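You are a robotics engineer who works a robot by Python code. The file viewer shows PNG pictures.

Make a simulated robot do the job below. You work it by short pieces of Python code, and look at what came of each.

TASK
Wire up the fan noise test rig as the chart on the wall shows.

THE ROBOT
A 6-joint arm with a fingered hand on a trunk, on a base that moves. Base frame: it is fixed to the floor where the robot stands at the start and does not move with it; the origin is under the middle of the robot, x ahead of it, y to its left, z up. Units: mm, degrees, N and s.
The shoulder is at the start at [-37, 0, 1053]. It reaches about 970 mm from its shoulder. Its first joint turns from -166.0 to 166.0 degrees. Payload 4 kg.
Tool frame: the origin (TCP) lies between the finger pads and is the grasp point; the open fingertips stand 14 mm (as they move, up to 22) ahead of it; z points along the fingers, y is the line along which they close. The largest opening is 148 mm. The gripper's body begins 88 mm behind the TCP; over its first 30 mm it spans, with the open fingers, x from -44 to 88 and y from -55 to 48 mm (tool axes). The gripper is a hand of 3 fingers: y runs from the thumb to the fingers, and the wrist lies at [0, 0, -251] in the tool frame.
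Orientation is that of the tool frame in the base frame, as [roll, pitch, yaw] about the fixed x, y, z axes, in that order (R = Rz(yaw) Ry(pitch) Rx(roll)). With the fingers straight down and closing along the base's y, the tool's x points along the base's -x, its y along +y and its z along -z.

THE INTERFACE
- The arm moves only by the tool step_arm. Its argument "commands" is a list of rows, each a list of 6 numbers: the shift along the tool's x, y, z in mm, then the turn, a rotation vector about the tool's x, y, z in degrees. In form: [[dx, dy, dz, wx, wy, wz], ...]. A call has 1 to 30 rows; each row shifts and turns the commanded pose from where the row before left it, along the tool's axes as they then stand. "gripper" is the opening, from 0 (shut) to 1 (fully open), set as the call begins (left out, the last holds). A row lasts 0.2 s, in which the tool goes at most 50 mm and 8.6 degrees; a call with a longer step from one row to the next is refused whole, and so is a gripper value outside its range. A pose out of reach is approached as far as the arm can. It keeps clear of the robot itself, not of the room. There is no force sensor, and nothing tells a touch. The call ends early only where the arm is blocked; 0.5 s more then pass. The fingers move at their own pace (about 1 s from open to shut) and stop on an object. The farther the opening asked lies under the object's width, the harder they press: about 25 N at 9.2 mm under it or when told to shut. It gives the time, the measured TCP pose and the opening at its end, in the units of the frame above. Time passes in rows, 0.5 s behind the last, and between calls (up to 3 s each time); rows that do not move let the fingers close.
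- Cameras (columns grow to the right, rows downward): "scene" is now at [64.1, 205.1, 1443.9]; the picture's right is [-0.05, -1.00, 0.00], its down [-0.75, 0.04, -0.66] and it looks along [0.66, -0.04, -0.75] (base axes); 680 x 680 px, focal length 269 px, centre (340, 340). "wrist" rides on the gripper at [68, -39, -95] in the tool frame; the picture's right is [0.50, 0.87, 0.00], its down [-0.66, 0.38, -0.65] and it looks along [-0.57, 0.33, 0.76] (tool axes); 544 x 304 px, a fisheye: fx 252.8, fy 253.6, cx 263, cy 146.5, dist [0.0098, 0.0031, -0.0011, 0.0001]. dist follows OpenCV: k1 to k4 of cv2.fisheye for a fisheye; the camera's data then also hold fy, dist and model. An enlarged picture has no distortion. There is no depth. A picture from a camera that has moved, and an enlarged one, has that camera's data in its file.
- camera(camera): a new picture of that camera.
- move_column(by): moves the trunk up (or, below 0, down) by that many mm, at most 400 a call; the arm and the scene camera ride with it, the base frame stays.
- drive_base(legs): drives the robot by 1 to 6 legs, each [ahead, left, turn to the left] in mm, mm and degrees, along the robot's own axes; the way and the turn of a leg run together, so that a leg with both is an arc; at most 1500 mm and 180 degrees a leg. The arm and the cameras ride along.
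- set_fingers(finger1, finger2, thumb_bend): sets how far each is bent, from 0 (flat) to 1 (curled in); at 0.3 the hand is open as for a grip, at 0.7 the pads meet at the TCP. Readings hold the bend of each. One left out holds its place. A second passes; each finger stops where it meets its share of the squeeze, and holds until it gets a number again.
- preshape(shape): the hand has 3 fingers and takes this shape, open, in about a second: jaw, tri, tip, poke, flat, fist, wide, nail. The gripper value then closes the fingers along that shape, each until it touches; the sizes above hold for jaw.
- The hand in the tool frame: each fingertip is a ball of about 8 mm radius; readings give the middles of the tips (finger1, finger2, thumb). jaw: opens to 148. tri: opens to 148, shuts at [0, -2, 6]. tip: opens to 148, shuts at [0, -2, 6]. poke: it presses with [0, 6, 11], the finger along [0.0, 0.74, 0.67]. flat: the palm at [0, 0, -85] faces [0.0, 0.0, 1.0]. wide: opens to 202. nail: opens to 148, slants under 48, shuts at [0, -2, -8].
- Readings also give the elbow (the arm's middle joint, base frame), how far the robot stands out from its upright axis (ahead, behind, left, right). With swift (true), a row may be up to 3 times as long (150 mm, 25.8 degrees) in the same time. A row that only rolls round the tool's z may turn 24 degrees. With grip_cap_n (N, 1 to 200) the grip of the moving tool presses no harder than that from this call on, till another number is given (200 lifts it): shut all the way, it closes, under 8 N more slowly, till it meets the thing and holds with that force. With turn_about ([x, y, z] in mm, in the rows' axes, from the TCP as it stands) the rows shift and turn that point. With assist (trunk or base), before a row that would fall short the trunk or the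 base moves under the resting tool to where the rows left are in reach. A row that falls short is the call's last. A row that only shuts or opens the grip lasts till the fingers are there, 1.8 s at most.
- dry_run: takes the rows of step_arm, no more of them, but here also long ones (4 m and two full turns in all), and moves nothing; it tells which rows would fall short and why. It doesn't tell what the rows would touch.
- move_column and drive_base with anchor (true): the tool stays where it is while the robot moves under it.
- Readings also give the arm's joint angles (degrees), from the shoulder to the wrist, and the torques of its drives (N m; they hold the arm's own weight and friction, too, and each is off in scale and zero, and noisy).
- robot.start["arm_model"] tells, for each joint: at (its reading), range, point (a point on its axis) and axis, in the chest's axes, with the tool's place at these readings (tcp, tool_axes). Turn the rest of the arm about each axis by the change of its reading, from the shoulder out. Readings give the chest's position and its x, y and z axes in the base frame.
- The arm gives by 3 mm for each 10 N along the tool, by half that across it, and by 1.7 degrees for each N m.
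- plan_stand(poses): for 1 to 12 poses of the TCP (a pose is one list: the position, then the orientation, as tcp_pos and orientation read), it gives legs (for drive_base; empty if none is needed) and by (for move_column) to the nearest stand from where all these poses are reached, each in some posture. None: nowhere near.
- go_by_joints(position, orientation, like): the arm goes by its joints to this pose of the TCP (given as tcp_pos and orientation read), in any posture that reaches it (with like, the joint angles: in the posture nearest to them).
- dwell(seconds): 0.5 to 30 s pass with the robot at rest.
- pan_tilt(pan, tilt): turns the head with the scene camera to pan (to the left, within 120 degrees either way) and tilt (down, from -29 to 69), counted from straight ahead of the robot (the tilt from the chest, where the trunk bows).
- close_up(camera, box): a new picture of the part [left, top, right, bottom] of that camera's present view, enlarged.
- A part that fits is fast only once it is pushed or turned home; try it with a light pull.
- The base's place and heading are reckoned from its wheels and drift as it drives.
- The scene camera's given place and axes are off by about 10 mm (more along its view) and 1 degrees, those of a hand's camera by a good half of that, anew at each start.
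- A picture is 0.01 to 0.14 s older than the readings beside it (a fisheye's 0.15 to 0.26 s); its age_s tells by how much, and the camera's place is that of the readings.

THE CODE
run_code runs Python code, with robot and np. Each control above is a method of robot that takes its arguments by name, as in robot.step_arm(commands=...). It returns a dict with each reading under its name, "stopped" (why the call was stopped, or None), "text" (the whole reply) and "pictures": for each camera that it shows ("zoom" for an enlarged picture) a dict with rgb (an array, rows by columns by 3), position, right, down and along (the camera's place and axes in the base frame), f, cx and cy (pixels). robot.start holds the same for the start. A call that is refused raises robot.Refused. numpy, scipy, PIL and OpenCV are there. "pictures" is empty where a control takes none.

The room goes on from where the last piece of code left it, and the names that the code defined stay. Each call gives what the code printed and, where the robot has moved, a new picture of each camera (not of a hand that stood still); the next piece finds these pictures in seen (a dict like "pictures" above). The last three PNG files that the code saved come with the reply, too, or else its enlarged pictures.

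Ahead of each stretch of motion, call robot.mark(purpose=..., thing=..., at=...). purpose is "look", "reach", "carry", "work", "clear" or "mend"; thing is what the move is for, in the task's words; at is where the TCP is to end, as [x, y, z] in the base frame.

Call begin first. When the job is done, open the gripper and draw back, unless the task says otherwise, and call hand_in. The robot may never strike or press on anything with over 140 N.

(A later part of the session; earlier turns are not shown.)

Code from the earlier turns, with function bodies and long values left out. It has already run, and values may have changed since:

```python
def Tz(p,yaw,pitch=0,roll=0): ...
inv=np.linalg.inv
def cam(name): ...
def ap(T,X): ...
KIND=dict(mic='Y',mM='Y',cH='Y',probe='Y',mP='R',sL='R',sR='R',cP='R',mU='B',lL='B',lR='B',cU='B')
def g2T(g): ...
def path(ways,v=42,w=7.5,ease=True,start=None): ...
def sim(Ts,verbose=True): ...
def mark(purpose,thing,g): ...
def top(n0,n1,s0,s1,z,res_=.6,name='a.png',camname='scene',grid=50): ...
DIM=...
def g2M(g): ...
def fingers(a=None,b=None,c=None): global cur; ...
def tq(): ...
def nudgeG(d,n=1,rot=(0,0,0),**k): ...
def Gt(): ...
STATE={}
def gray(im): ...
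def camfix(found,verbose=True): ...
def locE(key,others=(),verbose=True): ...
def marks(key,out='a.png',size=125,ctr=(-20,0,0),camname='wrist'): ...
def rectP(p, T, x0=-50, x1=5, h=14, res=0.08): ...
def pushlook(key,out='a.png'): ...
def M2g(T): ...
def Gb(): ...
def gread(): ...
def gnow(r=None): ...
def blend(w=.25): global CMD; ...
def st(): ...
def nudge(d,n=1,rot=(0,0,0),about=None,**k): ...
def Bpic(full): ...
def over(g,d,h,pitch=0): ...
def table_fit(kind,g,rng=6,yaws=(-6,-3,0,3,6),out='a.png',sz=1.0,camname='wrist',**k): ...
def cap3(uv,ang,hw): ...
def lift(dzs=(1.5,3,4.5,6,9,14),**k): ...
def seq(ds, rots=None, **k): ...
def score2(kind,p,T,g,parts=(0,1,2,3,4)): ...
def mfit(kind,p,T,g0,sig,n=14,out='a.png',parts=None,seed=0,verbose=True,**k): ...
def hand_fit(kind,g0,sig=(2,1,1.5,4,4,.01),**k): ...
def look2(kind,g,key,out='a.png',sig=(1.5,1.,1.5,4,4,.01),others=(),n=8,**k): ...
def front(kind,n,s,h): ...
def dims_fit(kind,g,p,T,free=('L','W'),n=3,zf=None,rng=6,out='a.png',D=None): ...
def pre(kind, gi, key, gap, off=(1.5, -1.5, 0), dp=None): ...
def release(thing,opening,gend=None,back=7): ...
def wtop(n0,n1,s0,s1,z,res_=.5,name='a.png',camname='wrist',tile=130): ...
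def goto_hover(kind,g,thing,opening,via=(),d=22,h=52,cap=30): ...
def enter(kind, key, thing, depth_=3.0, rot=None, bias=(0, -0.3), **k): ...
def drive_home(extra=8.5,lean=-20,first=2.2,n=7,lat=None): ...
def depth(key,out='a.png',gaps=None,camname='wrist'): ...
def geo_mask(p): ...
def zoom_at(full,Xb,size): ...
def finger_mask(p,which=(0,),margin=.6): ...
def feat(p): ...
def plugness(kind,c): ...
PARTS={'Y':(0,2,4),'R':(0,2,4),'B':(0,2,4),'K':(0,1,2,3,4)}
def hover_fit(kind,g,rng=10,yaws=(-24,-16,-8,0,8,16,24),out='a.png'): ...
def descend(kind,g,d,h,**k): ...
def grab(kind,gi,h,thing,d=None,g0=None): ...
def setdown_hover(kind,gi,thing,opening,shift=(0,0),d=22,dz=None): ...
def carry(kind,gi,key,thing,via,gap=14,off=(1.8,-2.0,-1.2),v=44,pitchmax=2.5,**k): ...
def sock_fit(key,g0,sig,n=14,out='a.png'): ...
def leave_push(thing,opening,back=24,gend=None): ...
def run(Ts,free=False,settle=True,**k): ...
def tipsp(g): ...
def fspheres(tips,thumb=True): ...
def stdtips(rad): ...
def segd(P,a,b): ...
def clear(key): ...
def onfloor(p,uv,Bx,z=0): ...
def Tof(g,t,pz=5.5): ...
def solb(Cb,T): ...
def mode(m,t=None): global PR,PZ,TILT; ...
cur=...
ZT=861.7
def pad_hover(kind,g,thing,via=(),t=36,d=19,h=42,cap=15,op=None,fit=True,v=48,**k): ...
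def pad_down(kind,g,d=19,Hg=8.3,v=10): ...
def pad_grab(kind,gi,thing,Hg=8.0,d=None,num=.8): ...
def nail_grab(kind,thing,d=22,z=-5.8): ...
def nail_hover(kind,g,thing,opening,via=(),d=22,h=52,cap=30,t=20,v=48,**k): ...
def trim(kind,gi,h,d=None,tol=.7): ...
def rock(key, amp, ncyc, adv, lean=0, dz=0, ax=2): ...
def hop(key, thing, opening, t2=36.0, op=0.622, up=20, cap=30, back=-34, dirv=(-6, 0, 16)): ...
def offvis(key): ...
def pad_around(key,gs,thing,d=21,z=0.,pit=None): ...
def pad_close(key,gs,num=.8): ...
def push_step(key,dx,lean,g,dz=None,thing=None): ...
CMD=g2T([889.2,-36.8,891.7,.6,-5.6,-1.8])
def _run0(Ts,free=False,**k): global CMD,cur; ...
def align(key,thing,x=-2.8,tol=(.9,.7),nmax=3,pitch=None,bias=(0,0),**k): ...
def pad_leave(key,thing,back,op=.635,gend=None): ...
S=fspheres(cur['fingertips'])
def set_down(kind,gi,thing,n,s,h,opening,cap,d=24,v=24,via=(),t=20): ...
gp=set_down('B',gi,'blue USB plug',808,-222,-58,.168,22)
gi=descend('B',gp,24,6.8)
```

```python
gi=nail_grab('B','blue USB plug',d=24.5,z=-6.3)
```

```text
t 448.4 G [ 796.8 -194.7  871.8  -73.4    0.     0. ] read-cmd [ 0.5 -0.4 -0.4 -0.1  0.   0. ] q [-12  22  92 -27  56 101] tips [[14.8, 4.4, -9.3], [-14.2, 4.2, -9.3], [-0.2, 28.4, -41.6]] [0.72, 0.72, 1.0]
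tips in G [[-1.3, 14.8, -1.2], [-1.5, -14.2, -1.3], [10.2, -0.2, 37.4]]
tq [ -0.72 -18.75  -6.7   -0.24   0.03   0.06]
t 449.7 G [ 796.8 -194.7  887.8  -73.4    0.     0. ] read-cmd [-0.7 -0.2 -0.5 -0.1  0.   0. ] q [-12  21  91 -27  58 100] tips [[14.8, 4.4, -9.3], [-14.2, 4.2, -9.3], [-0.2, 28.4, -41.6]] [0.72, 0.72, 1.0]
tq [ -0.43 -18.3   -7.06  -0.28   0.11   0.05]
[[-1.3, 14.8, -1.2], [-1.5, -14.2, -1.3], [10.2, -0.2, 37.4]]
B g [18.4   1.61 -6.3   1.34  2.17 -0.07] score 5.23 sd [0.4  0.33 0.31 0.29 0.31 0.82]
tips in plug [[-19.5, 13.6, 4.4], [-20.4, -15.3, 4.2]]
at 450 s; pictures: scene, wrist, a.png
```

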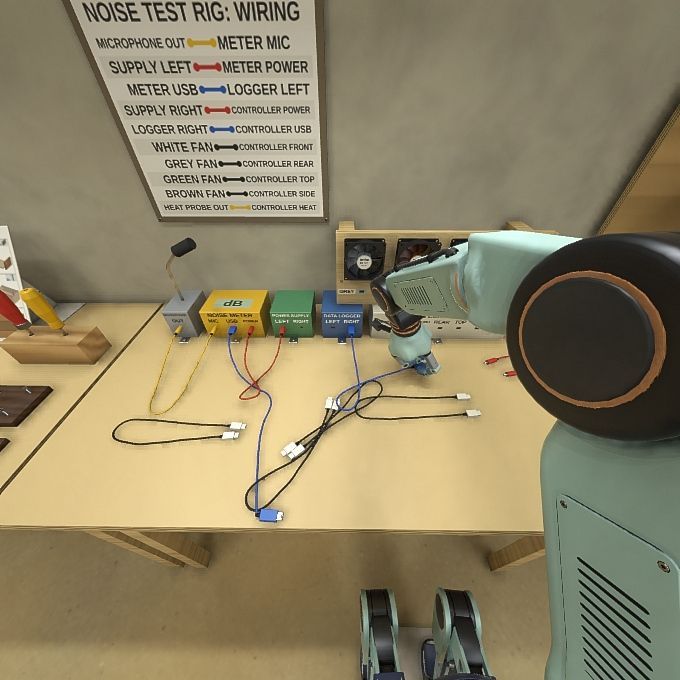

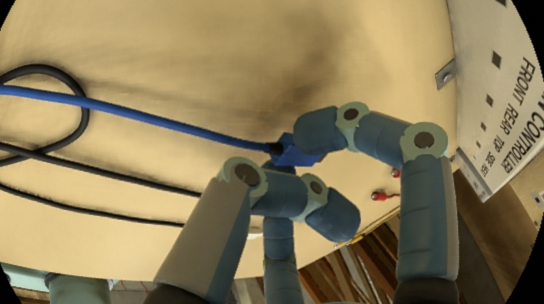

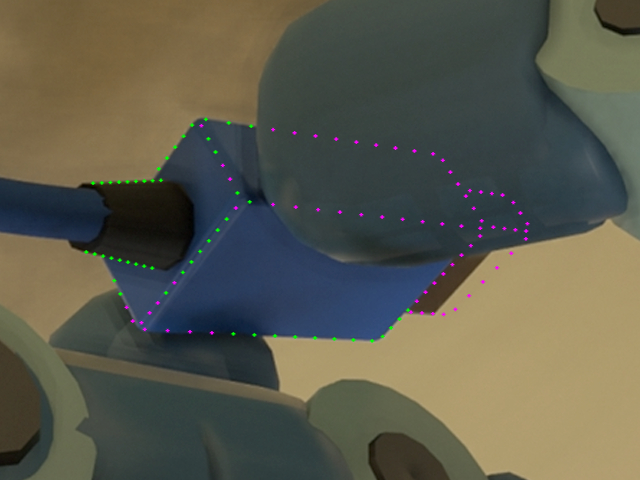

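```python
gi=carry('B',gi,'cU','blue USB plug',[[822,-195,918,-40,0,0]],gap=6,off=(1.5,0,1.),v=30);print(tipsp(gi))
if abs(gi[3])<10:gi=align('cU','blue USB plug')
```

```text
sim ok True n 12 end [-5. 21. 88. -5. 37.  8.  0.] min [-12.  14.  88. -27.  35.   8.   0.] max [ -5.  21.  98.  -5.  58. 100.   0.] min|J6| 35.0 maxstep [ 1.  4.  6.  5.  3. 12.]
t 452.6 G [ 884.5 -178.5  906.5   -1.4   -2.2    0.2] read-cmd [-0.2 -1.3  0.1 -0.1 -0.1  0.2] q [-4 21 88 -4 38  8] tips [[14.8, 4.4, -9.3], [-13.8, 2.9, -10.2], [-0.2, 28.4, -41.6]] [0.72, 0.72, 1.0]
tq [ -0.03 -19.59  -7.26  -0.07  -0.44   0.1 ]
camfix [] + 31 [ 1.13 -0.28 -0.03  0.03  0.28 -0.15] sd [0.18 0.13 0.42] res [0.4 1.2] out 0
B g [18.65  1.41 -6.06  0.84  0.62 -0.25] score 5.49 sd [0.39 0.32 0.29 0.3  0.36 0.82]
tip-socket [-7.5  -1.87 -0.01] plug ypr [-0.8 -1.4 -0. ] G [-34.5  -2.7   5.2] vis-cmd [ 1.  -1.   0.5] pinch in plug [-20.8  -0.6   4.8]
[[-19.8, 13.7, 4.7], [-21.9, -14.9, 4.9]]
move [4.7  1.87 0.01]
t 453.5 G [ 889.2 -176.7  906.5   -1.4   -2.2    0.2] read-cmd [-1.5  0.8  1.4 -0.1 -0.1  0.2] q [-5 21 87 -4 38  8] tips [[14.8, 4.4, -9.3], [-13.8, 2.9, -10.2], [-0.2, 28.4, -41.6]] [0.72, 0.72, 1.0]
camfix [] + 29 [ 2.34 -1.13  0.5  -0.03  0.09 -0.11] sd [0.19 0.14 0.37] res [ 0.3 23.5] out 1
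B g [18.72  1.33 -6.16  0.75  0.7  -0.48] score 5.38 sd [0.37 0.31 0.27 0.31 0.35 0.77]
tip-socket [-3.39  0.35  0.31] plug ypr [-0.9 -1.5 -0.3] G [-30.5  -0.3   5.5] vis-cmd [ 0.4 -0.6  0.9] pinch in plug [-20.9  -0.6   4.9]
tq [ -0.13 -19.77  -7.2    0.04  -0.46   0.04]
at 454 s; pictures: scene, wrist, a.png
```

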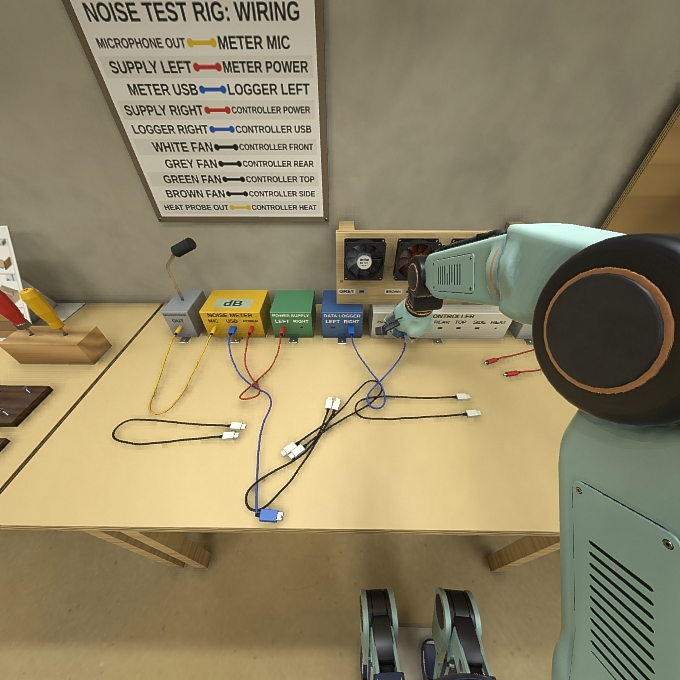

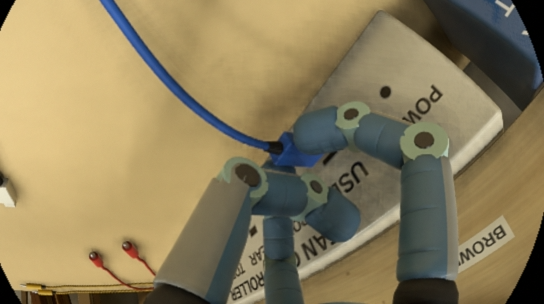

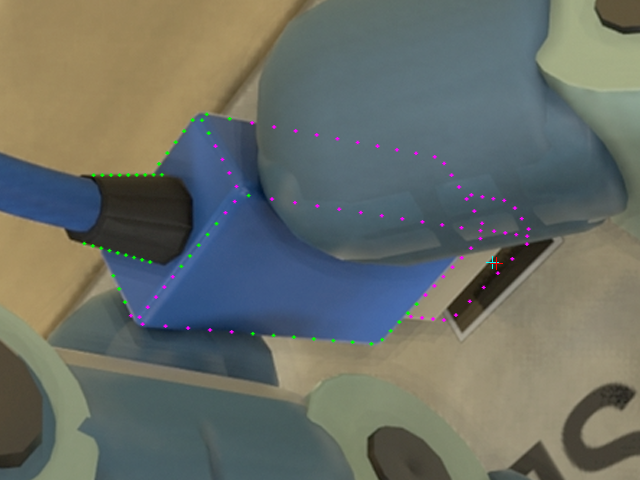

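```python
def nail_feed(key,thing,g,total=14.5,lean=-9,dz=1.2):
    kind=KIND[key];t=STATE['tip'];n=int(np.ceil(total/2.3));k=n//2;mark('work',thing,gnow()+[total,0,dz,0,lean,0])
    seq([np.array([total/n,0,0 if i<2 else dz/(n-2)])-(t*[0,.7,.7] if i==0 else 0) for i in range(n)],[(0,0 if i<k else lean/(n-k),0) for i in range(n)]);tq()
    g=look2(kind,g+[-(total+t[0]-2.3)*.85,0,np.radians(lean)*12,0,-lean*.7,0],key,sig=(2.5,1,1.5,3,4,2.5),n=14,parts=PARTS[kind]);print(tipsp(g));return g
gi=nail_feed('cU','blue USB plug',gi,total=15)
```

```text
t 455.4 G [ 904.2 -176.9  907.5   -1.4  -11.2    0.4] read-cmd [-2.8 -0.3  2.4 -0.3  0.3  0.2] q [-5 20 92 -8 25 12] tips [[15.6, 1.7, -10.0], [-13.2, 2.0, -10.3], [-0.2, 28.4, -41.6]] [0.72, 0.73, 1.0]
tq [  0.03 -19.13  -8.91  -0.05  -1.42   0.07]
camfix [] + 17 [ 1.68  1.03  1.79 -0.02  0.08 -0.14] sd [0.24 0.2  0.42] res [0.3 0.8] out 0
B g [ 9.01  1.7  -8.46  0.02 11.37  1.06] score 5.0 sd [0.39 0.33 0.32 0.38 0.26 0.64]
tip-socket [2.05 0.58 1.02] plug ypr [-1.7  0.5  1.4] G [-16.5  -0.6   7.7] vis-cmd [-0.7 -0.6  2.1] pinch in plug [-14.1  -0.4   4.5]
[[-14.2, 14.0, 4.0], [-14.1, -14.8, 5.0]]
at 455 s; pictures: scene, wrist, a.png
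```

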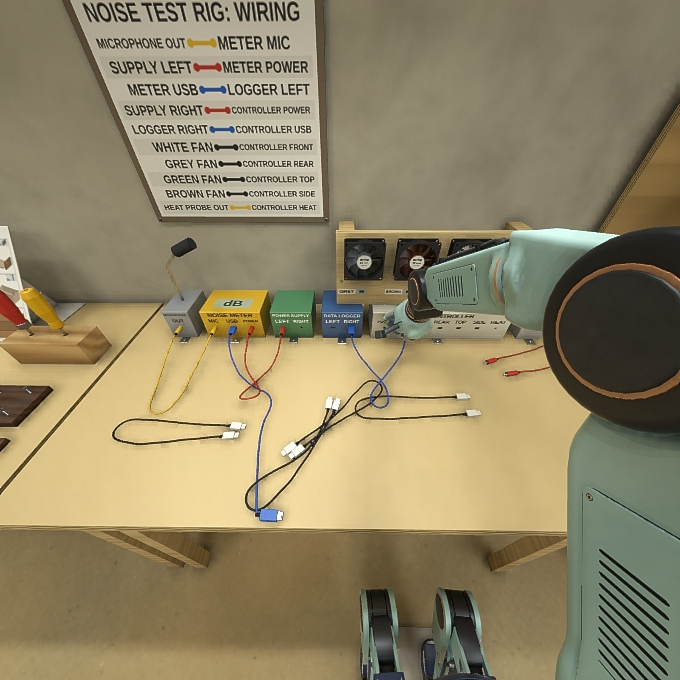

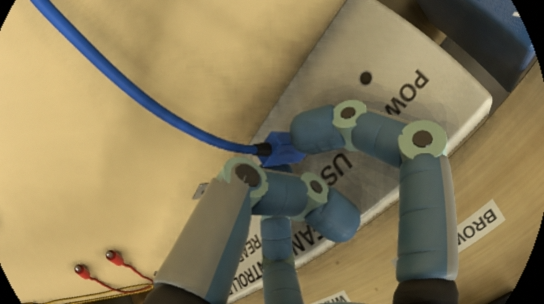

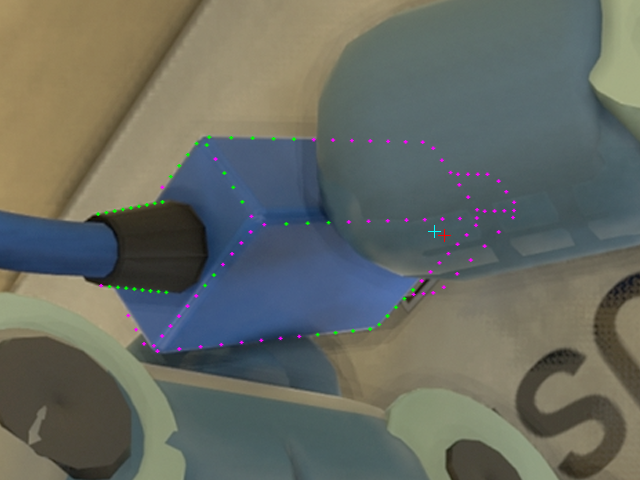

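```python
seq([[2,0,-.3],[0,0,0],[-3.6,0,0]],[(0,-2,0),(0,0,0),(0,0,0)],settle=False)
hop('cU','blue USB plug',.185)
gs=sock_fit('cU',[-7,0,-2,0,-14,0],(2,1.2,2,5,9,3),n=16)
```

```text
t 456.4 G [ 902.6 -176.9  907.2   -1.4  -13.2    0.5] read-cmd [-0.1 -1.2  1.   0.1  0.1  0.1] q [-5 19 94 -9 22 13] tips [[15.0, 3.1, -8.9], [-13.2, 2.0, -10.3], [-0.2, 28.4, -41.6]] [0.72, 0.73, 1.0]
t 458.5 G [ 885.6 -176.3  919.8   -0.1   -0.     0.1] read-cmd [-1.2 -0.   0.8 -0.2  0.   0.2] q [ -5  13 102 -12  18  15] tips [[19.1, 11.0, -8.2], [-18.3, 11.5, -8.4], [0.4, -20.9, -7.5]] [0.68, 0.68, 0.56]
t 459.7 G [ 885.6 -176.3  919.8   -0.1   -0.     0.1] read-cmd [-1.1 -0.1  0.8 -0.2  0.1  0. ] q [ -5  13 102 -12  18  15] tips [[14.7, 9.1, 2.0], [-16.5, 8.7, 1.6], [-0.1, 24.9, -36.4]] [0.66, 0.66, 0.96]
tips in G [[0.5, 14.7, 4.7], [-0.1, -16.5, 4.7], [-9.3, -0.1, 45.0]]
camfix [] + 35 [ 1.58  1.83  0.55  0.01  0.07 -0.05] sd [0.2  0.19 0.31] res [0.3 0.6] out 0
B g [ -8.98   3.21  -1.49 -11.97 -23.41   0.14] score 4.42 sd [0.52 0.24 0.26 0.3  0.79 0.75]
pin end [-0.6  1.4  2.2] tips [[-33.2, 15.3, 24.1], [-34.0, -15.9, 24.1]] in plug [[-13.9, 6.9, 33.8], [-8.6, -23.8, 31.7]]
at 460 s; pictures: scene, wrist, a.png
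```

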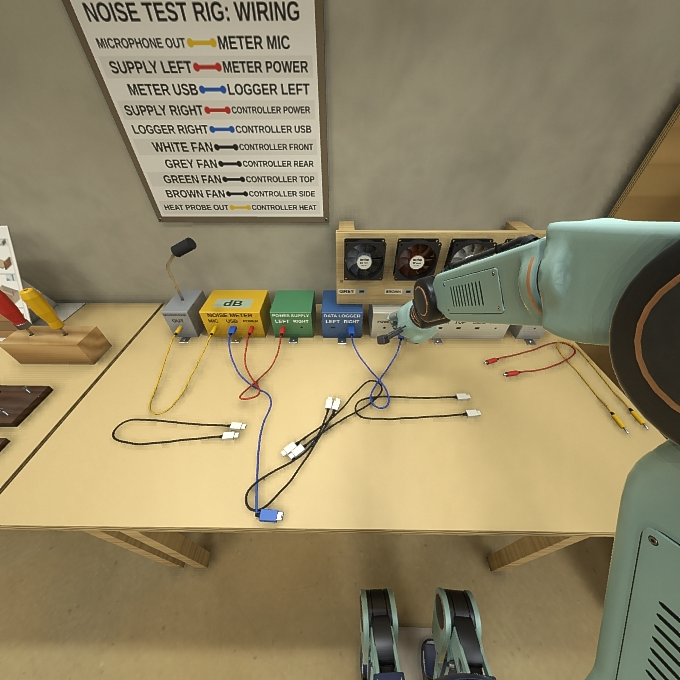

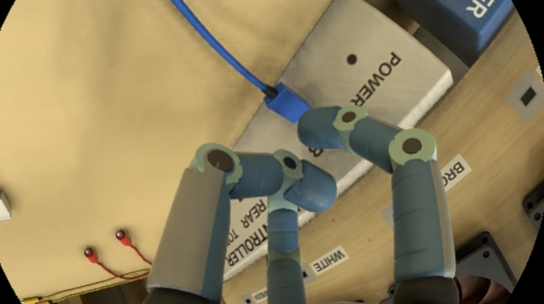

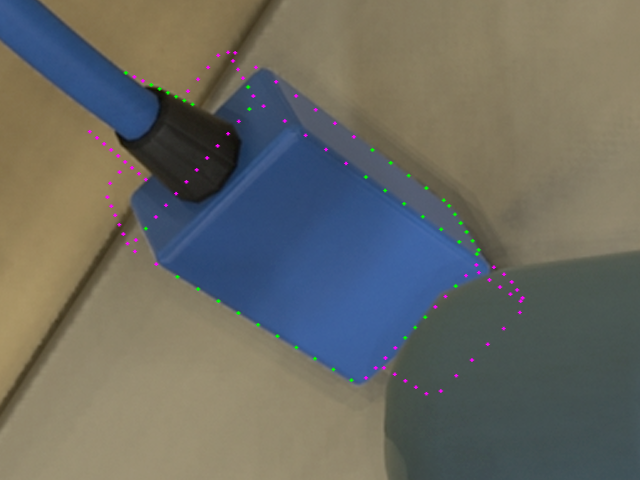

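```python
gs=sock_fit('cU',[-7,2.5,-2,-16,-14,0],(1.5,1.2,1.5,4,6,4),n=20)
```

```text
camfix [] + 35 [ 1.58  1.83  0.55  0.01  0.07 -0.05] sd [0.2  0.19 0.31] res [0.3 0.6] out 0
B g [ -7.85   2.56  -1.87 -15.64 -14.21   2.69] score 6.89 sd [0.33 0.15 0.18 0.14 0.34 0.44]
pin end [0.8 0.1 0.4] tips [[-33.2, 15.3, 24.1], [-34.0, -15.9, 24.1]] in plug [[-20.6, 6.9, 31.7], [-13.2, -23.4, 31.3]]
at 460 s; pictures: a.png
```

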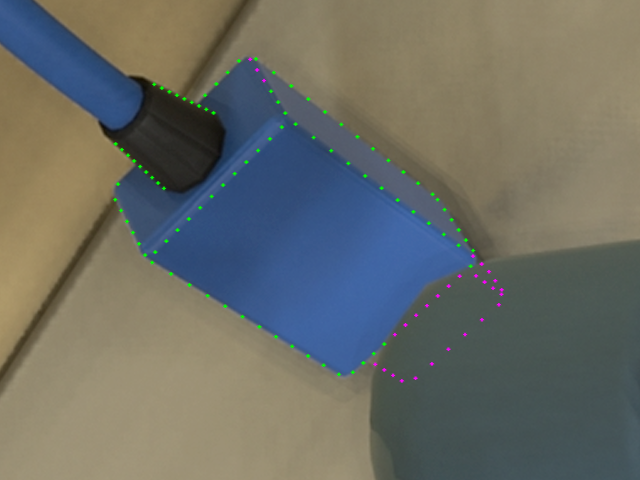

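```python
gs=pad_around('cU',gs,'blue USB plug',pit=-4,d=21.5,z=-.3)
```

```text
sim ok True n 5 end [ -9.  16. 105. -56.  15.  70.   0.] min [ -9.  13. 102. -56.  15.  14.   0.] max [ -5.  16. 105. -12.  18.  70.   0.] min|J6| 15.0 maxstep [ 2.  1.  1. 16.  1. 21.]
t 461.2 G [ 889.1 -168.4  892.1  -11.    -4.     1.9] read-cmd [ 0.1 -0.1  0.3  0.3  0.  -0.1] q [ -9  16 105 -56  15  70] tips [[20.1, 10.8, 5.6], [-19.2, 9.9, 6.0], [0.3, 28.3, -37.8]] [0.62, 0.62, 1.0]
tq [ -0.39 -17.59  -6.85  -0.07  -0.29   0.03]
camfix [] + 39 [ 0.59 -0.03  0.47  0.    0.17 -0.09] sd [0.22 0.1  0.23] res [ 0.3 21.7] out 1
B g [ -5.97   1.57  -2.4  -15.   -17.05   4.75] score 6.34 sd [0.38 0.31 0.11 0.24 0.28 0.41]
pin end [ 2.6 -0.7  0.3] tips [[-22.8, 26.1, -5.6], [-30.6, -12.4, -7.6]] in plug [[-22.5, 19.5, 2.0], [-20.8, -19.7, 2.6]]
at 461 s; pictures: scene, wrist, a.png
```

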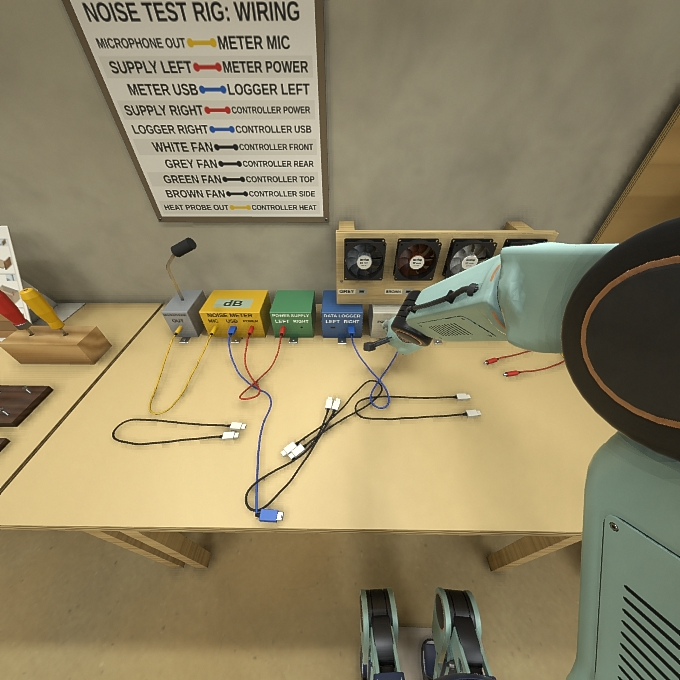

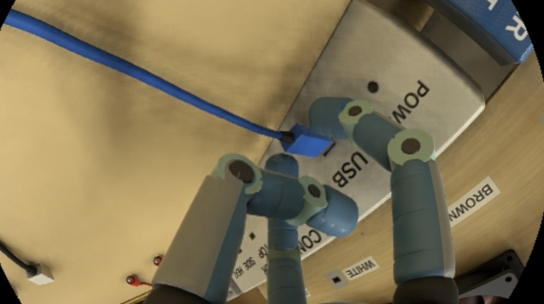

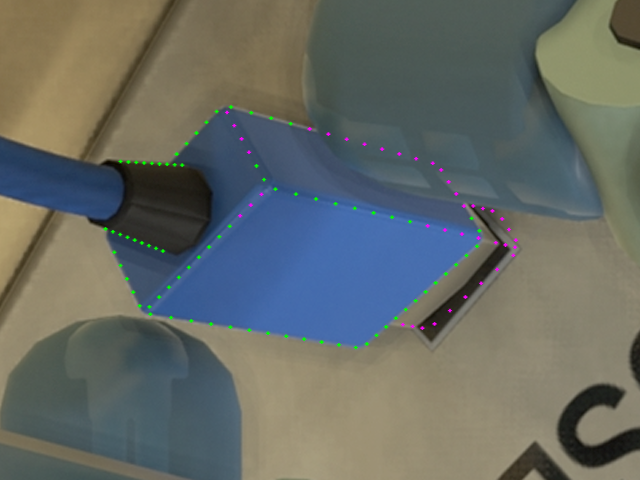

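```python
nudgeG([2,0,-.3],settle=False)
gi=pad_close('cU',gs)
```

```text
t 461.7 G [ 891.1 -168.7  892.   -11.    -4.     1.9] read-cmd [ 0.2 -0.3  0.5  0.3  0.  -0.1] q [ -9  16 104 -56  15  69] tips [[20.1, 10.8, 5.6], [-19.2, 9.9, 6.0], [0.3, 28.3, -37.8]] [0.62, 0.62, 0.99]
t 462.8 G [ 891.1 -168.7  892.   -11.    -4.     1.9] read-cmd [ 0.1 -0.2  0.7  0.3 -0.1 -0.1] q [ -9  16 104 -56  15  70] tips [[12.8, 1.6, 2.2], [-14.1, 2.5, 2.2], [0.4, 27.8, -38.7]] [0.7, 0.69, 1.0]
tips in G [[-5.5, 12.8, 0.1], [-4.8, -14.1, 0.6], [-8.3, 0.4, 48.6]]
t 463.1 G [ 891.1 -168.7  892.   -11.    -4.     1.9] read-cmd [ 0.2 -0.3  0.7  0.3 -0.1 -0.1] q [ -9  16 104 -56  15  70] tips [[12.8, 1.6, 2.2], [-14.1, 2.5, 2.2], [0.4, 28.0, -40.0]] [0.7, 0.69, 1.0]
tq [ -0.36 -17.37  -7.09  -0.13  -0.24   0.09]
camfix ['cU'] + 39 [ 1.15  2.    1.4  -0.   -0.04 -0.17] sd [0.21 0.1  0.22] res [ 0.5 11.6] out 2
B g [19.01 -1.26  1.7   0.4  -9.39  3.5 ] score 5.04 sd [0.75 0.51 0.32 0.38 0.4  0.8 ]
tip-socket [-1.97  1.34 -3.94] plug ypr [-10.7 -13.5   5.2] G [-28.    7.6  -8.9] vis-cmd [ 0.9 -0.5  1.1] pinch in plug [-24.    0.9   2.6]
[[-24.4, 14.4, 1.5], [-23.7, -12.5, 3.6]]
at 463 s; pictures: scene, wrist, a.png
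```

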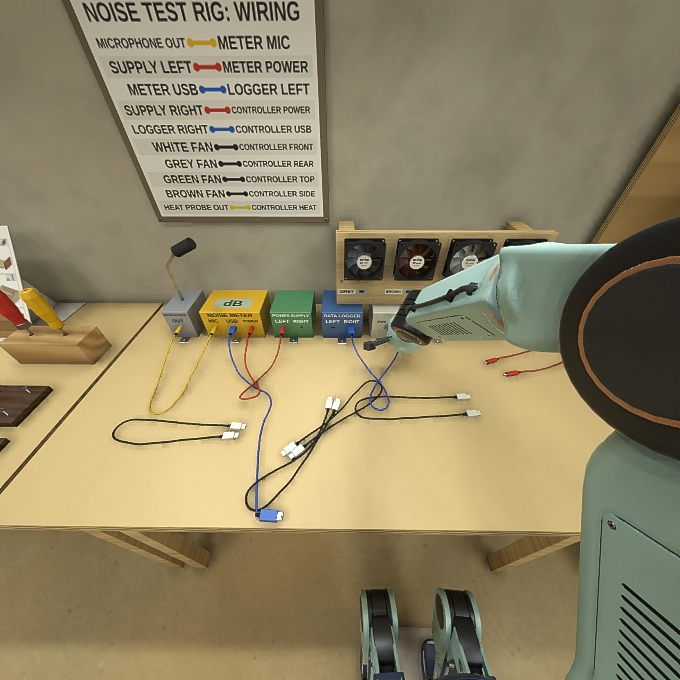

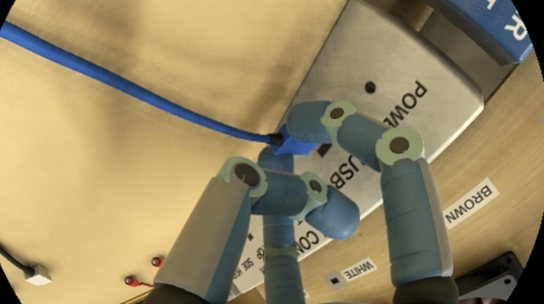

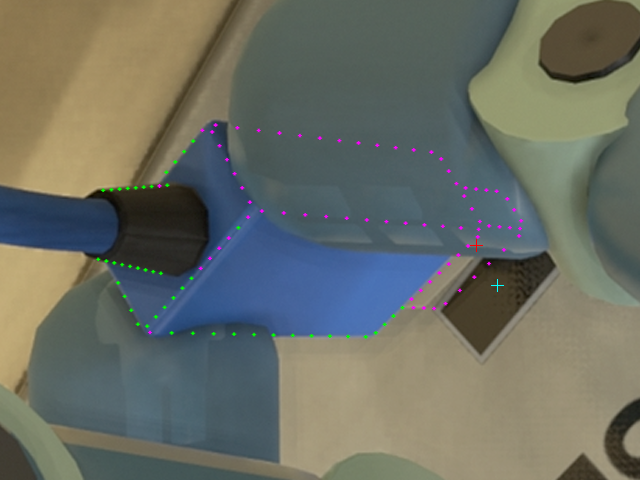

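```python
gi=align('cU','blue USB plug',pitch=-2,x=-3.3)
if abs(STATE['tip'][1])<1.2 and abs(STATE['tip'][2])<1:gi=push_step('cU',14,-2,gi,thing='blue USB plug')
```

```text
move [-2.5  -6.58  8.98]
t 464.5 G [ 888.6 -175.3  900.9   -0.3    6.9   -4.4] read-cmd [ 0.1 -0.9 -0.1 -0.   0.1  0.3] q [ -7  17  95 -17  28  18] tips [[12.8, 1.6, 2.2], [-14.1, 2.5, 2.2], [0.4, 28.0, -40.0]] [0.7, 0.69, 1.0]
camfix [] + 26 [ 2.3  -0.15  0.54  0.07 -0.01  0.02] sd [0.17 0.17 0.27] res [0.4 1.6] out 0
B g [18.39 -0.86  2.13  0.24 -9.6   3.73] score 5.18 sd [0.61 0.42 0.26 0.37 0.37 0.74]
tip-socket [-3.56  1.28  0.95] plug ypr [ 0.5 -2.5 -0.4] G [-30.2   2.1   0.7] vis-cmd [1.2 0.5 1.6] pinch in plug [-23.5   0.5   2.1]
move [ 0.26 -1.28 -0.95]
t 465.1 G [ 888.9 -176.6  900.    -0.3    6.9   -4.4] read-cmd [-0.5  1.  -0.3 -0.   0.1  0.3] q [ -7  18  95 -16  28  17] tips [[12.8, 1.6, 2.2], [-14.1, 2.5, 2.2], [0.4, 28.0, -40.0]] [0.7, 0.69, 1.0]
camfix [] + 24 [ 1.96  1.33  0.03  0.03  0.12 -0.08] sd [0.18 0.17 0.3 ] res [0.4 0.8] out 0
B g [18.37 -0.77  2.16  0.41 -9.61  4.01] score 5.12 sd [0.63 0.43 0.27 0.38 0.38 0.75]
tip-socket [-3.7  -0.06 -0.44] plug ypr [ 0.6 -2.5 -0.2] G [-30.3   0.6  -0.7] vis-cmd [0.9 0.3 1.1] pinch in plug [-23.5   0.4   2.1]
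tq [ -0.39 -18.25  -7.1   -0.11  -0.45   0.08]
t 466.8 G [ 902.9 -176.5  901.7   -0.3    4.9   -4.4] read-cmd [-3.3  1.1  1.1  0.2  0.  -0.3] q [ -7  18  94 -19  27  19] tips [[12.5, 0.0, -0.3], [-13.0, 1.0, 0.9], [0.4, 28.0, -40.0]] [0.71, 0.7, 1.0]
tq [  0.42 -19.14  -9.93  -0.42  -1.98   0.06]
camfix [] + 18 [ 1.53 -0.64  0.66  0.03 -0.01 -0.1 ] sd [0.24 0.19 0.34] res [0.5 1.1] out 0
B g [14.2   0.23  1.49  3.   -7.86  3.94] score 5.0 sd [0.72 0.79 0.62 1.02 0.98 0.76]
tip-socket [3.65 0.91 2.26] plug ypr [ 3.3 -2.5 -0.6] G [-18.7   0.2   1.7] vis-cmd [-1.5 -0.2  1.8] pinch in plug [-21.6   0.8   2.4]
[[-21.6, 13.6, 1.7], [-21.5, -11.9, 3.1]]
face clearance 13.5 14 [-24.  -27.6  21.6]
at 467 s; pictures: scene, wrist, a.png
```

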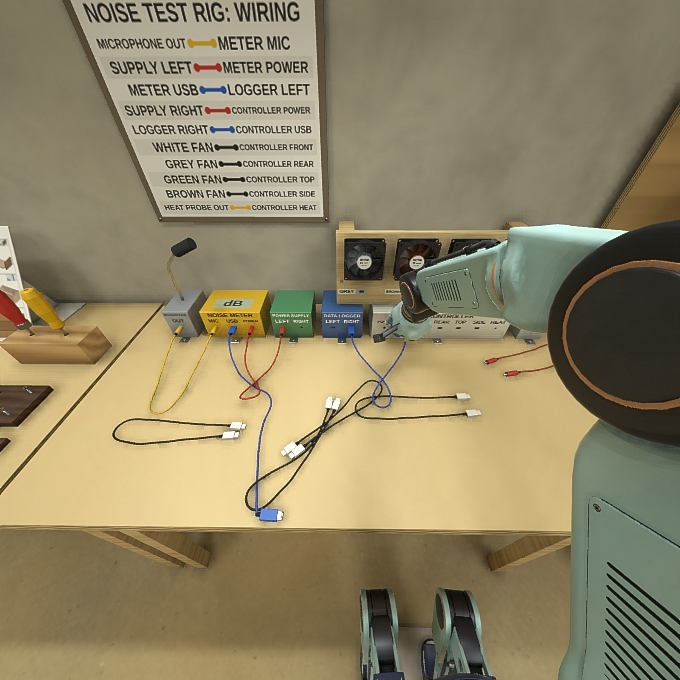

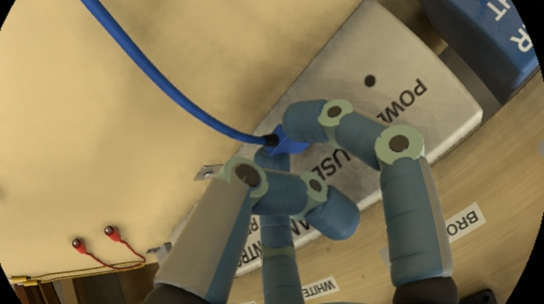

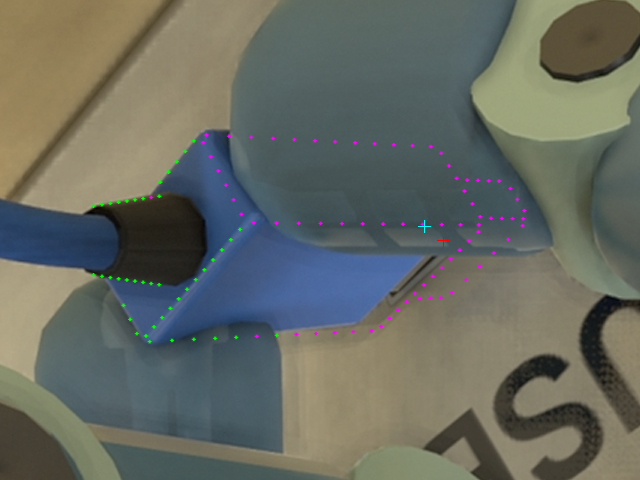

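```python
seq([[2.5,0,.1]]*7,[(0,-1.,0)]*7);tq();depth('cU')
```

```text
t 468.7 G [ 920.4 -176.5  902.4   -0.3   -2.1   -4.3] read-cmd [-5.7 -0.4  1.   0.1  0.3 -0.3] q [ -7  18  97 -30  18  31] tips [[12.8, -4.9, -1.1], [-13.9, -4.7, -1.1], [0.4, 28.0, -40.0]] [0.72, 0.72, 1.0]
tq [ -0.47 -18.69 -13.71  -0.58  -3.45   0.1 ]
cU gap -0.58 on axis -0.68 g [ 0.6 -0.1  0.3  1.  -1.2 -0.7] score 5.2 G [-4.2 -0.5  2.2] tips [[-16.7, 12.2, -0.3], [-16.8, -14.4, 2.0]] nlab 16
at 469 s; pictures: scene, wrist, a.png
```

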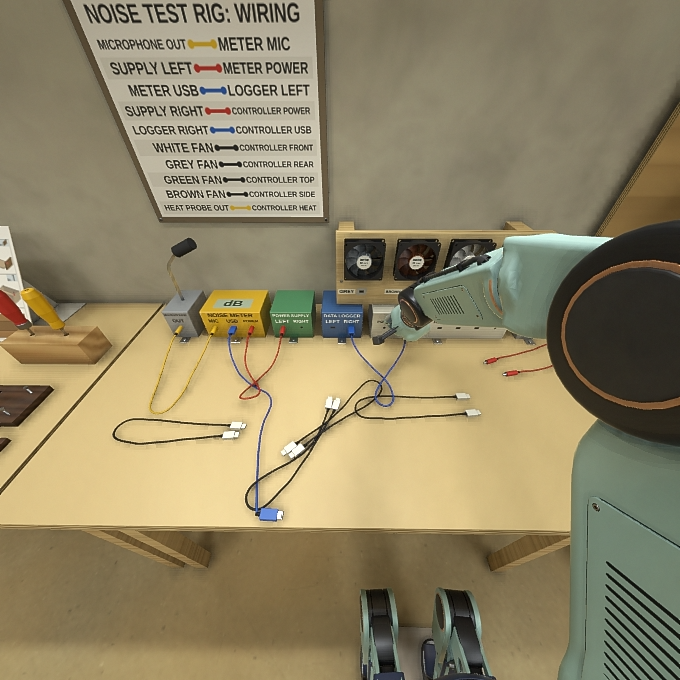

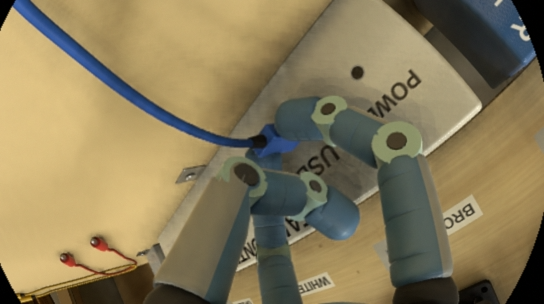

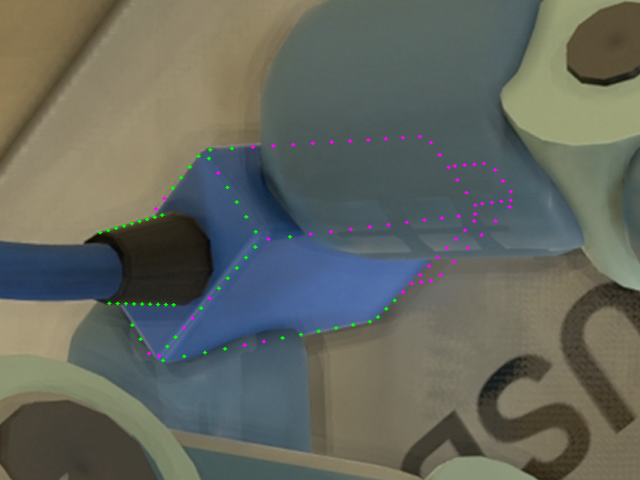

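```python
pad_leave('cU','blue USB plug',14,op=.63,gend=[858,-195,950,5,8,0]);depth('cU',out='b.png')
f=cam('wrist');top(640,930,-660,-200,ZT+6,.5,'a.png')
```

```text
t 469.8 G [ 906.4 -176.5  901.5   -0.3   -2.1   -4.3] read-cmd [ 2.1  1.  -0.4  0.1  0.1 -0.3] q [ -7  17  99 -33  16  34] tips [[12.0, 0.6, 0.4], [-13.9, 0.0, 1.1], [0.4, 28.0, -40.0]] [0.7, 0.7, 1.0]
tq [ -0.47 -19.02  -7.98  -0.08  -1.01   0.05]
t 470.9 G [ 906.4 -176.5  901.5   -0.3   -2.1   -4.3] read-cmd [ 2.2  1.  -0.3  0.1  0.1 -0.3] q [ -7  17  99 -33  16  34] tips [[18.0, 10.2, 4.8], [-18.5, 10.1, 4.5], [-0.6, 28.7, -38.4]] [0.64, 0.64, 0.99]
tips in G [[3.0, 18.0, 3.0], [2.7, -18.5, 3.2], [-7.4, -0.6, 48.9]]
t 472.4 G [ 858.1 -195.2  950.1    5.1    8.    -0.1] read-cmd [ 0.3 -0.6  0.4  0.2  0.2 -0.2] q [-1 10 97  3 33 -6] tips [[18.6, 9.7, 6.1], [-18.4, 10.0, 6.0], [-0.6, 28.7, -38.4]] [0.63, 0.63, 1.0]
cU gap -0.18 on axis -0.02 g [ 0.2 -0.2 -0.1 -0.2  0.2 -2.9] score 6.6 G [-60.3 -18.9  50.2] tips [[-58.3, -0.1, 51.4], [-55.0, -37.0, 51.7]] nlab 29
px->n=930-0.5*y, s=-200-0.5*x
at 472 s; pictures: scene, wrist, b.png, a.png
```

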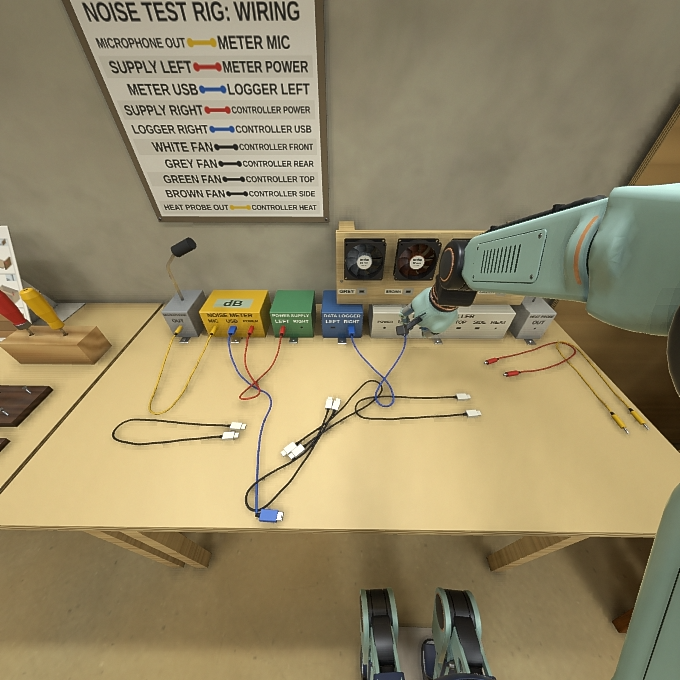

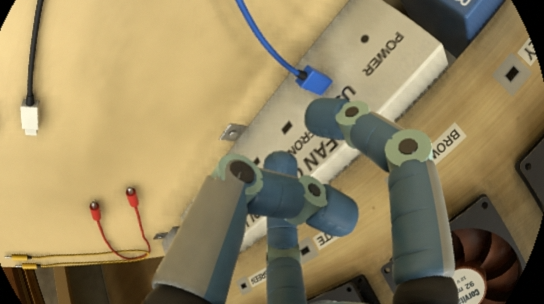

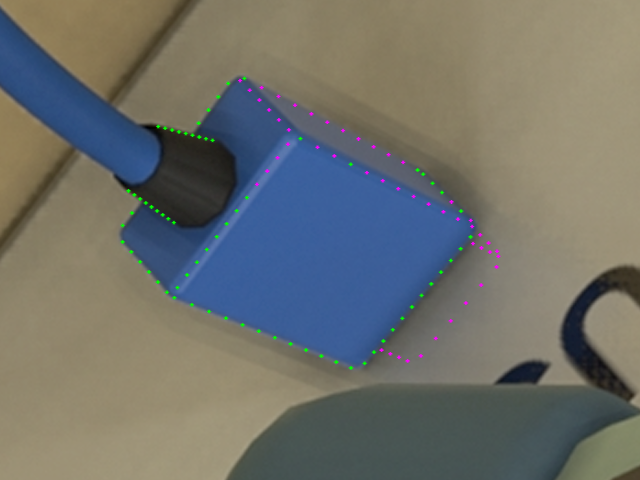

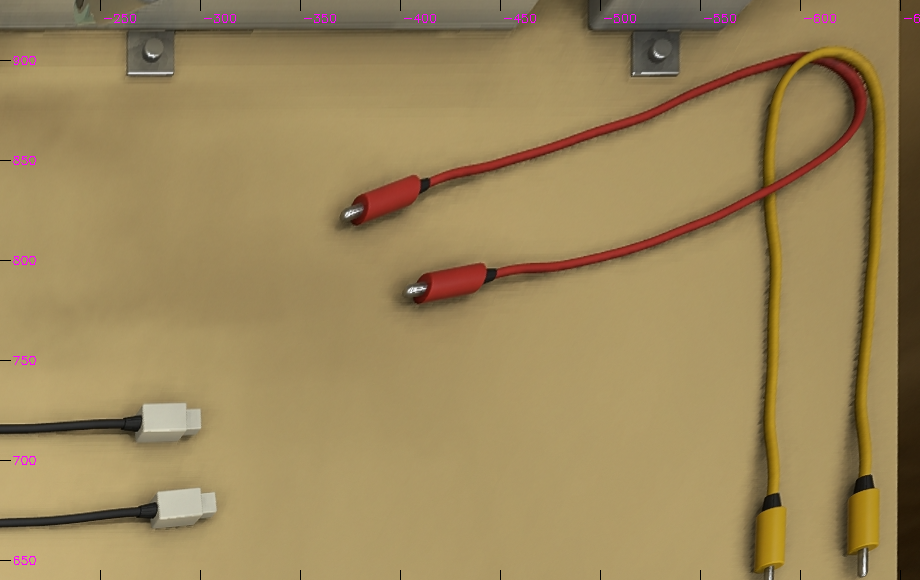

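```python
gR=front('R',789,-427,103)
gp=nail_hover('R',gR,'red power plug',.125,via=[[815,-310,955,50,0,0]],cap=30)
if gp is not None:gi=descend('R',gp,22,5.2);print(ap(inv(Gt()),np.array(cur['fingertips'])).round(1).tolist())
```

```text
sim ok True n 14 end [  30.   38.   56.   20.   90. -136.    0.] min [  -2.   10.   56.    3.   33. -136.    0.] max [30. 38. 97. 27. 90. -6.  0.] min|J6| 33.0 maxstep [ 4.  3.  5.  7.  5. 16.]
t 475.5 G [ 791.1 -434.2  919.8  103.    -0.     0. ] read-cmd [ 0.7  2.3  0.3  0.1 -0.2  0.1] q [  30   38   56   20   90 -136] tips [[15.0, 7.7, -8.6], [-15.1, 7.9, -8.1], [-0.1, -16.4, -7.5]] [0.71, 0.71, 0.58]
t 476.7 G [ 791.1 -434.2  919.8  103.    -0.     0. ] read-cmd [ 0.7  2.7  0.4 -0.1 -0.1  0.1] q [  30   38   56   20   90 -136] tips [[15.0, 7.7, -8.6], [-15.1, 7.9, -8.1], [-0.5, 26.5, -38.5]] [0.71, 0.71, 1.0]
tips in G [[2.1, 15.0, -0.7], [2.4, -15.1, -1.1], [9.5, -0.5, 33.8]]
R g [ 786.98 -411.99  865.42  101.4     0.      0.  ] score 7.43 sd [0.09 0.22 0.24 0.1  0.02 0.02]
table by vision 859.4
t 478.2 G [ 791.3 -433.6  870.6  101.4    0.     0. ] read-cmd [-1.2 -2.  -0.9  0.2  0.1  0. ] q [  30   40   61   21   83 -137] tips [[15.0, 7.7, -8.6], [-15.1, 7.9, -8.1], [-0.5, 28.1, -39.1]] [0.71, 0.71, 1.0]
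tq [  1.95 -23.42  -6.77   0.25   0.19   0.05]
R g [23.02  0.76 -3.47 -0.24  0.    0.  ] score 5.31 sd [0.28 0.21 0.18 0.18 0.02 0.02]
[[2.1, 15.0, -0.7], [2.4, -15.1, -1.1], [10.8, -0.5, 34.9]]
at 478 s; pictures: scene, wrist, a.png
```

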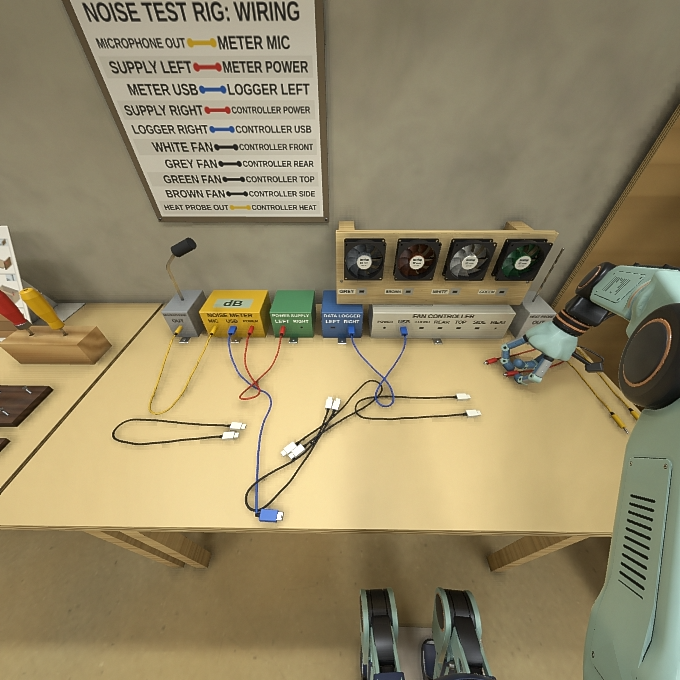

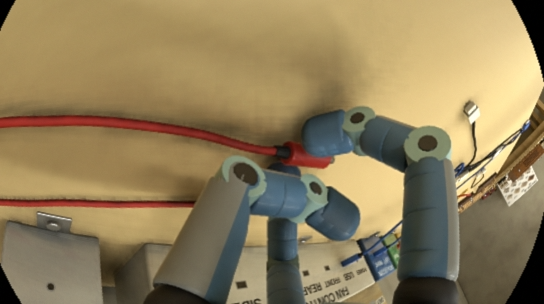

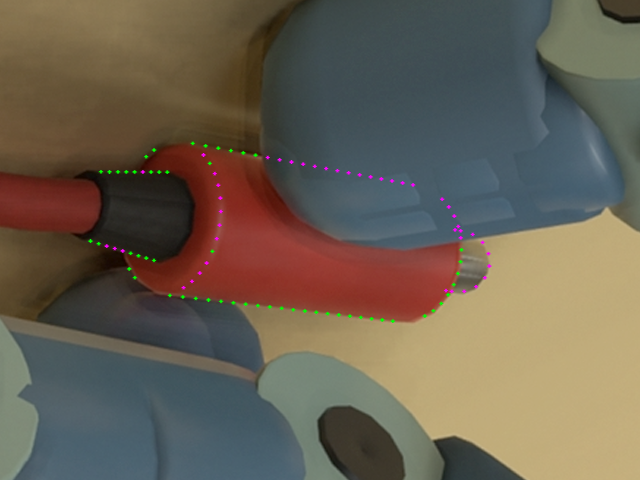

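```python
gi=grab('R',gi,4.1,'red power plug',d=22.5)
```

```text
t 478.9 G [ 790.4 -433.2  871.2  101.4    0.     0. ] read-cmd [-0.8 -1.1  0.8  0.2  0.1  0. ] q [  30   39   62   21   83 -137] tips [[15.0, 7.7, -8.6], [-15.1, 7.9, -8.1], [-0.3, 27.5, -41.4]] [0.71, 0.71, 1.0]
tq [  2.36 -23.15  -6.92   0.28   0.19   0.03]
t 480.0 G [ 790.4 -433.2  871.2  101.4    0.     0. ] read-cmd [-0.8 -1.1  0.8  0.2  0.1  0. ] q [  30   39   62   21   83 -137] tips [[11.3, 2.8, -9.6], [-11.7, 5.8, -9.6], [0.0, 27.6, -39.6]] [0.74, 0.74, 1.0]
tips in G [[-2.9, 11.3, -1.5], [-0.1, -11.7, -0.4], [10.2, 0.0, 35.2]]
tq [  2.06 -22.99  -7.13   0.3    0.29   0.05]
t 481.3 G [ 790.4 -433.2  883.2  101.4    0.     0. ] read-cmd [-0.2 -0.8 -0.7  0.2  0.1  0. ] q [  30   39   61   21   84 -136] tips [[11.3, 2.8, -9.6], [-9.7, 4.8, -9.9], [0.0, 27.6, -39.6]] [0.74, 0.74, 1.0]
tq [  1.97 -22.21  -7.31   0.28   0.3    0.06]
[[-2.9, 11.3, -1.5], [-1.1, -9.7, -0.5], [10.2, 0.0, 35.2]]
R g [18.94 -0.46 -2.49  3.63 -3.21  0.  ] score 5.58 sd [0.45 0.34 0.28 0.4  0.4  0.02]
tips in plug [[-20.9, 13.1, 2.2], [-20.4, -8.0, 3.1]]
at 481 s; pictures: scene, wrist, a.png
```

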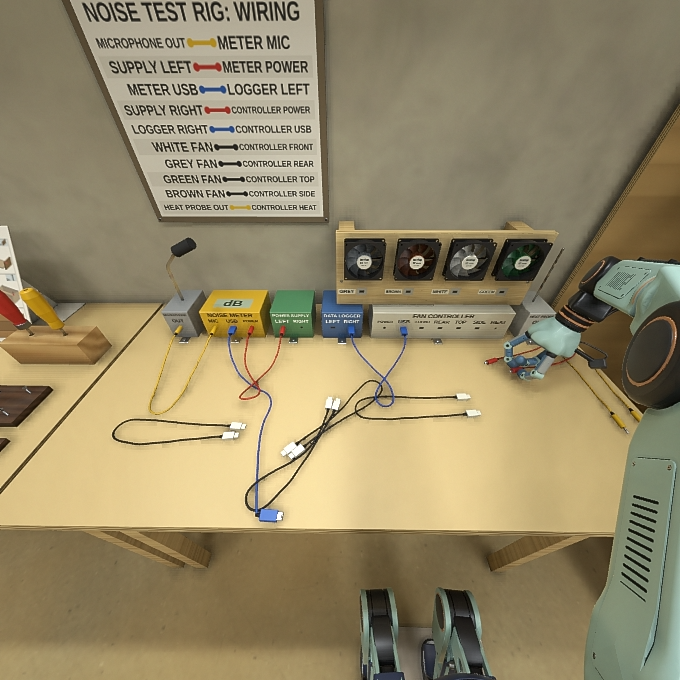

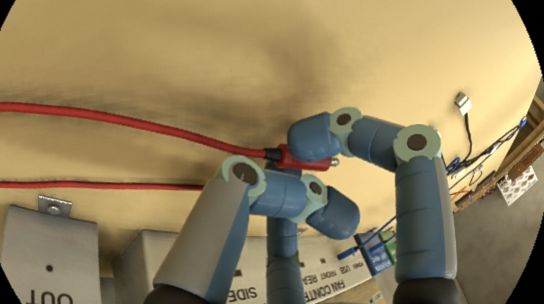

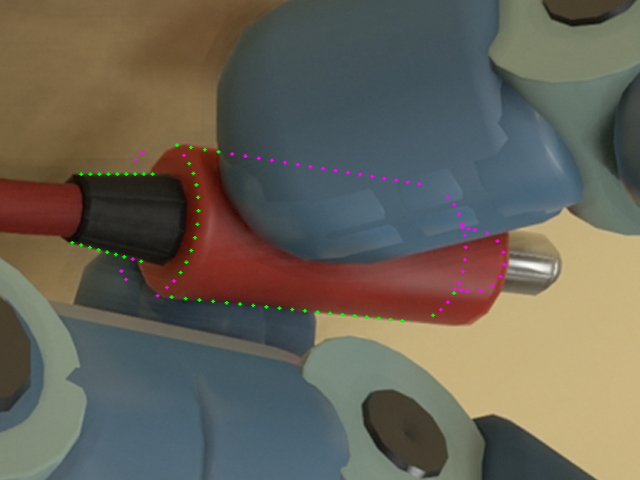

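```python
gi=hand_fit('R',[20.5,4,-2.5,12,-3,0],sig=(2,2,2,6,6,.01),parts=(0,1,2,4),n=20);print(tipsp(gi))
```

```text
R g [17.94  4.07  1.4   8.65 -7.17  0.  ] score 6.66 sd [0.33 0.21 0.17 0.37 0.38 0.02]
[[-19.7, 10.3, -0.4], [-21.0, -10.7, 0.7]]
at 481 s; pictures: a.png
```

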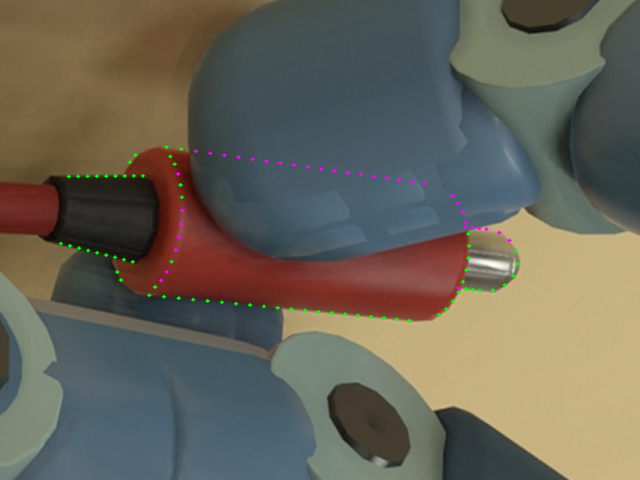

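```python
PARTS['R']=(0,1,2,4);PARTS['Y']=(0,1,2,4)
gi=carry('R',gi,'sR','red power plug',[[775,-385,975,95,0,0],[765,-150,1040,75,0,0],[765,70,1025,40,0,0],[815,108,965,5,0,0]],gap=12,off=(1.5,0,1.),v=42);print(tipsp(gi));clear('sR')
```

```text
sim ok True n 23 end [-33.  39.  57. -21.  62.  47.   0.] min [ -36.    6.   57.  -22.   54. -136.    0.] max [30. 39. 88. 23. 87. 49.  0.] min|J6| 54.0 maxstep [ 6.  6.  7.  6.  4. 15.]
t 486.6 G [878.8  96.2 899.5  -8.7   2.5  -1.1] read-cmd [ 0.6 -1.7 -0.3 -0.1 -0.  -0.2] q [-32  39  58 -21  62  47] tips [[11.3, 0.7, -11.0], [-8.6, 7.4, -11.4], [0.0, 27.6, -39.6]] [0.74, 0.74, 1.0]
tq [ -2.6  -23.8   -7.51  -0.21  -0.31   0.1 ]
camfix ['sR'] + 19 [ 2.7   1.65  0.37 -0.01 -0.04 -0.13] sd [0.28 0.1  0.37] res [0.5 3.1] out 0
R g [19.51  3.94  0.04 13.63 -7.77  0.  ] score 5.67 sd [0.44 0.36 0.3  0.54 0.48 0.02]
tip-socket [-12.32  -2.68  -2.94] plug ypr [ 4.9 -5.2 -0.7] G [-40.1  -4.3  -2.8] vis-cmd [ 1.  -2.4 -0.4] pinch in plug [-21.5   2.6   3.4]
[[-22.3, 13.0, 2.1], [-20.7, -7.8, 4.6]]
face clearance 17.4 9 [-28.4  43.1  34.6]
at 487 s; pictures: scene, wrist, a.png
```

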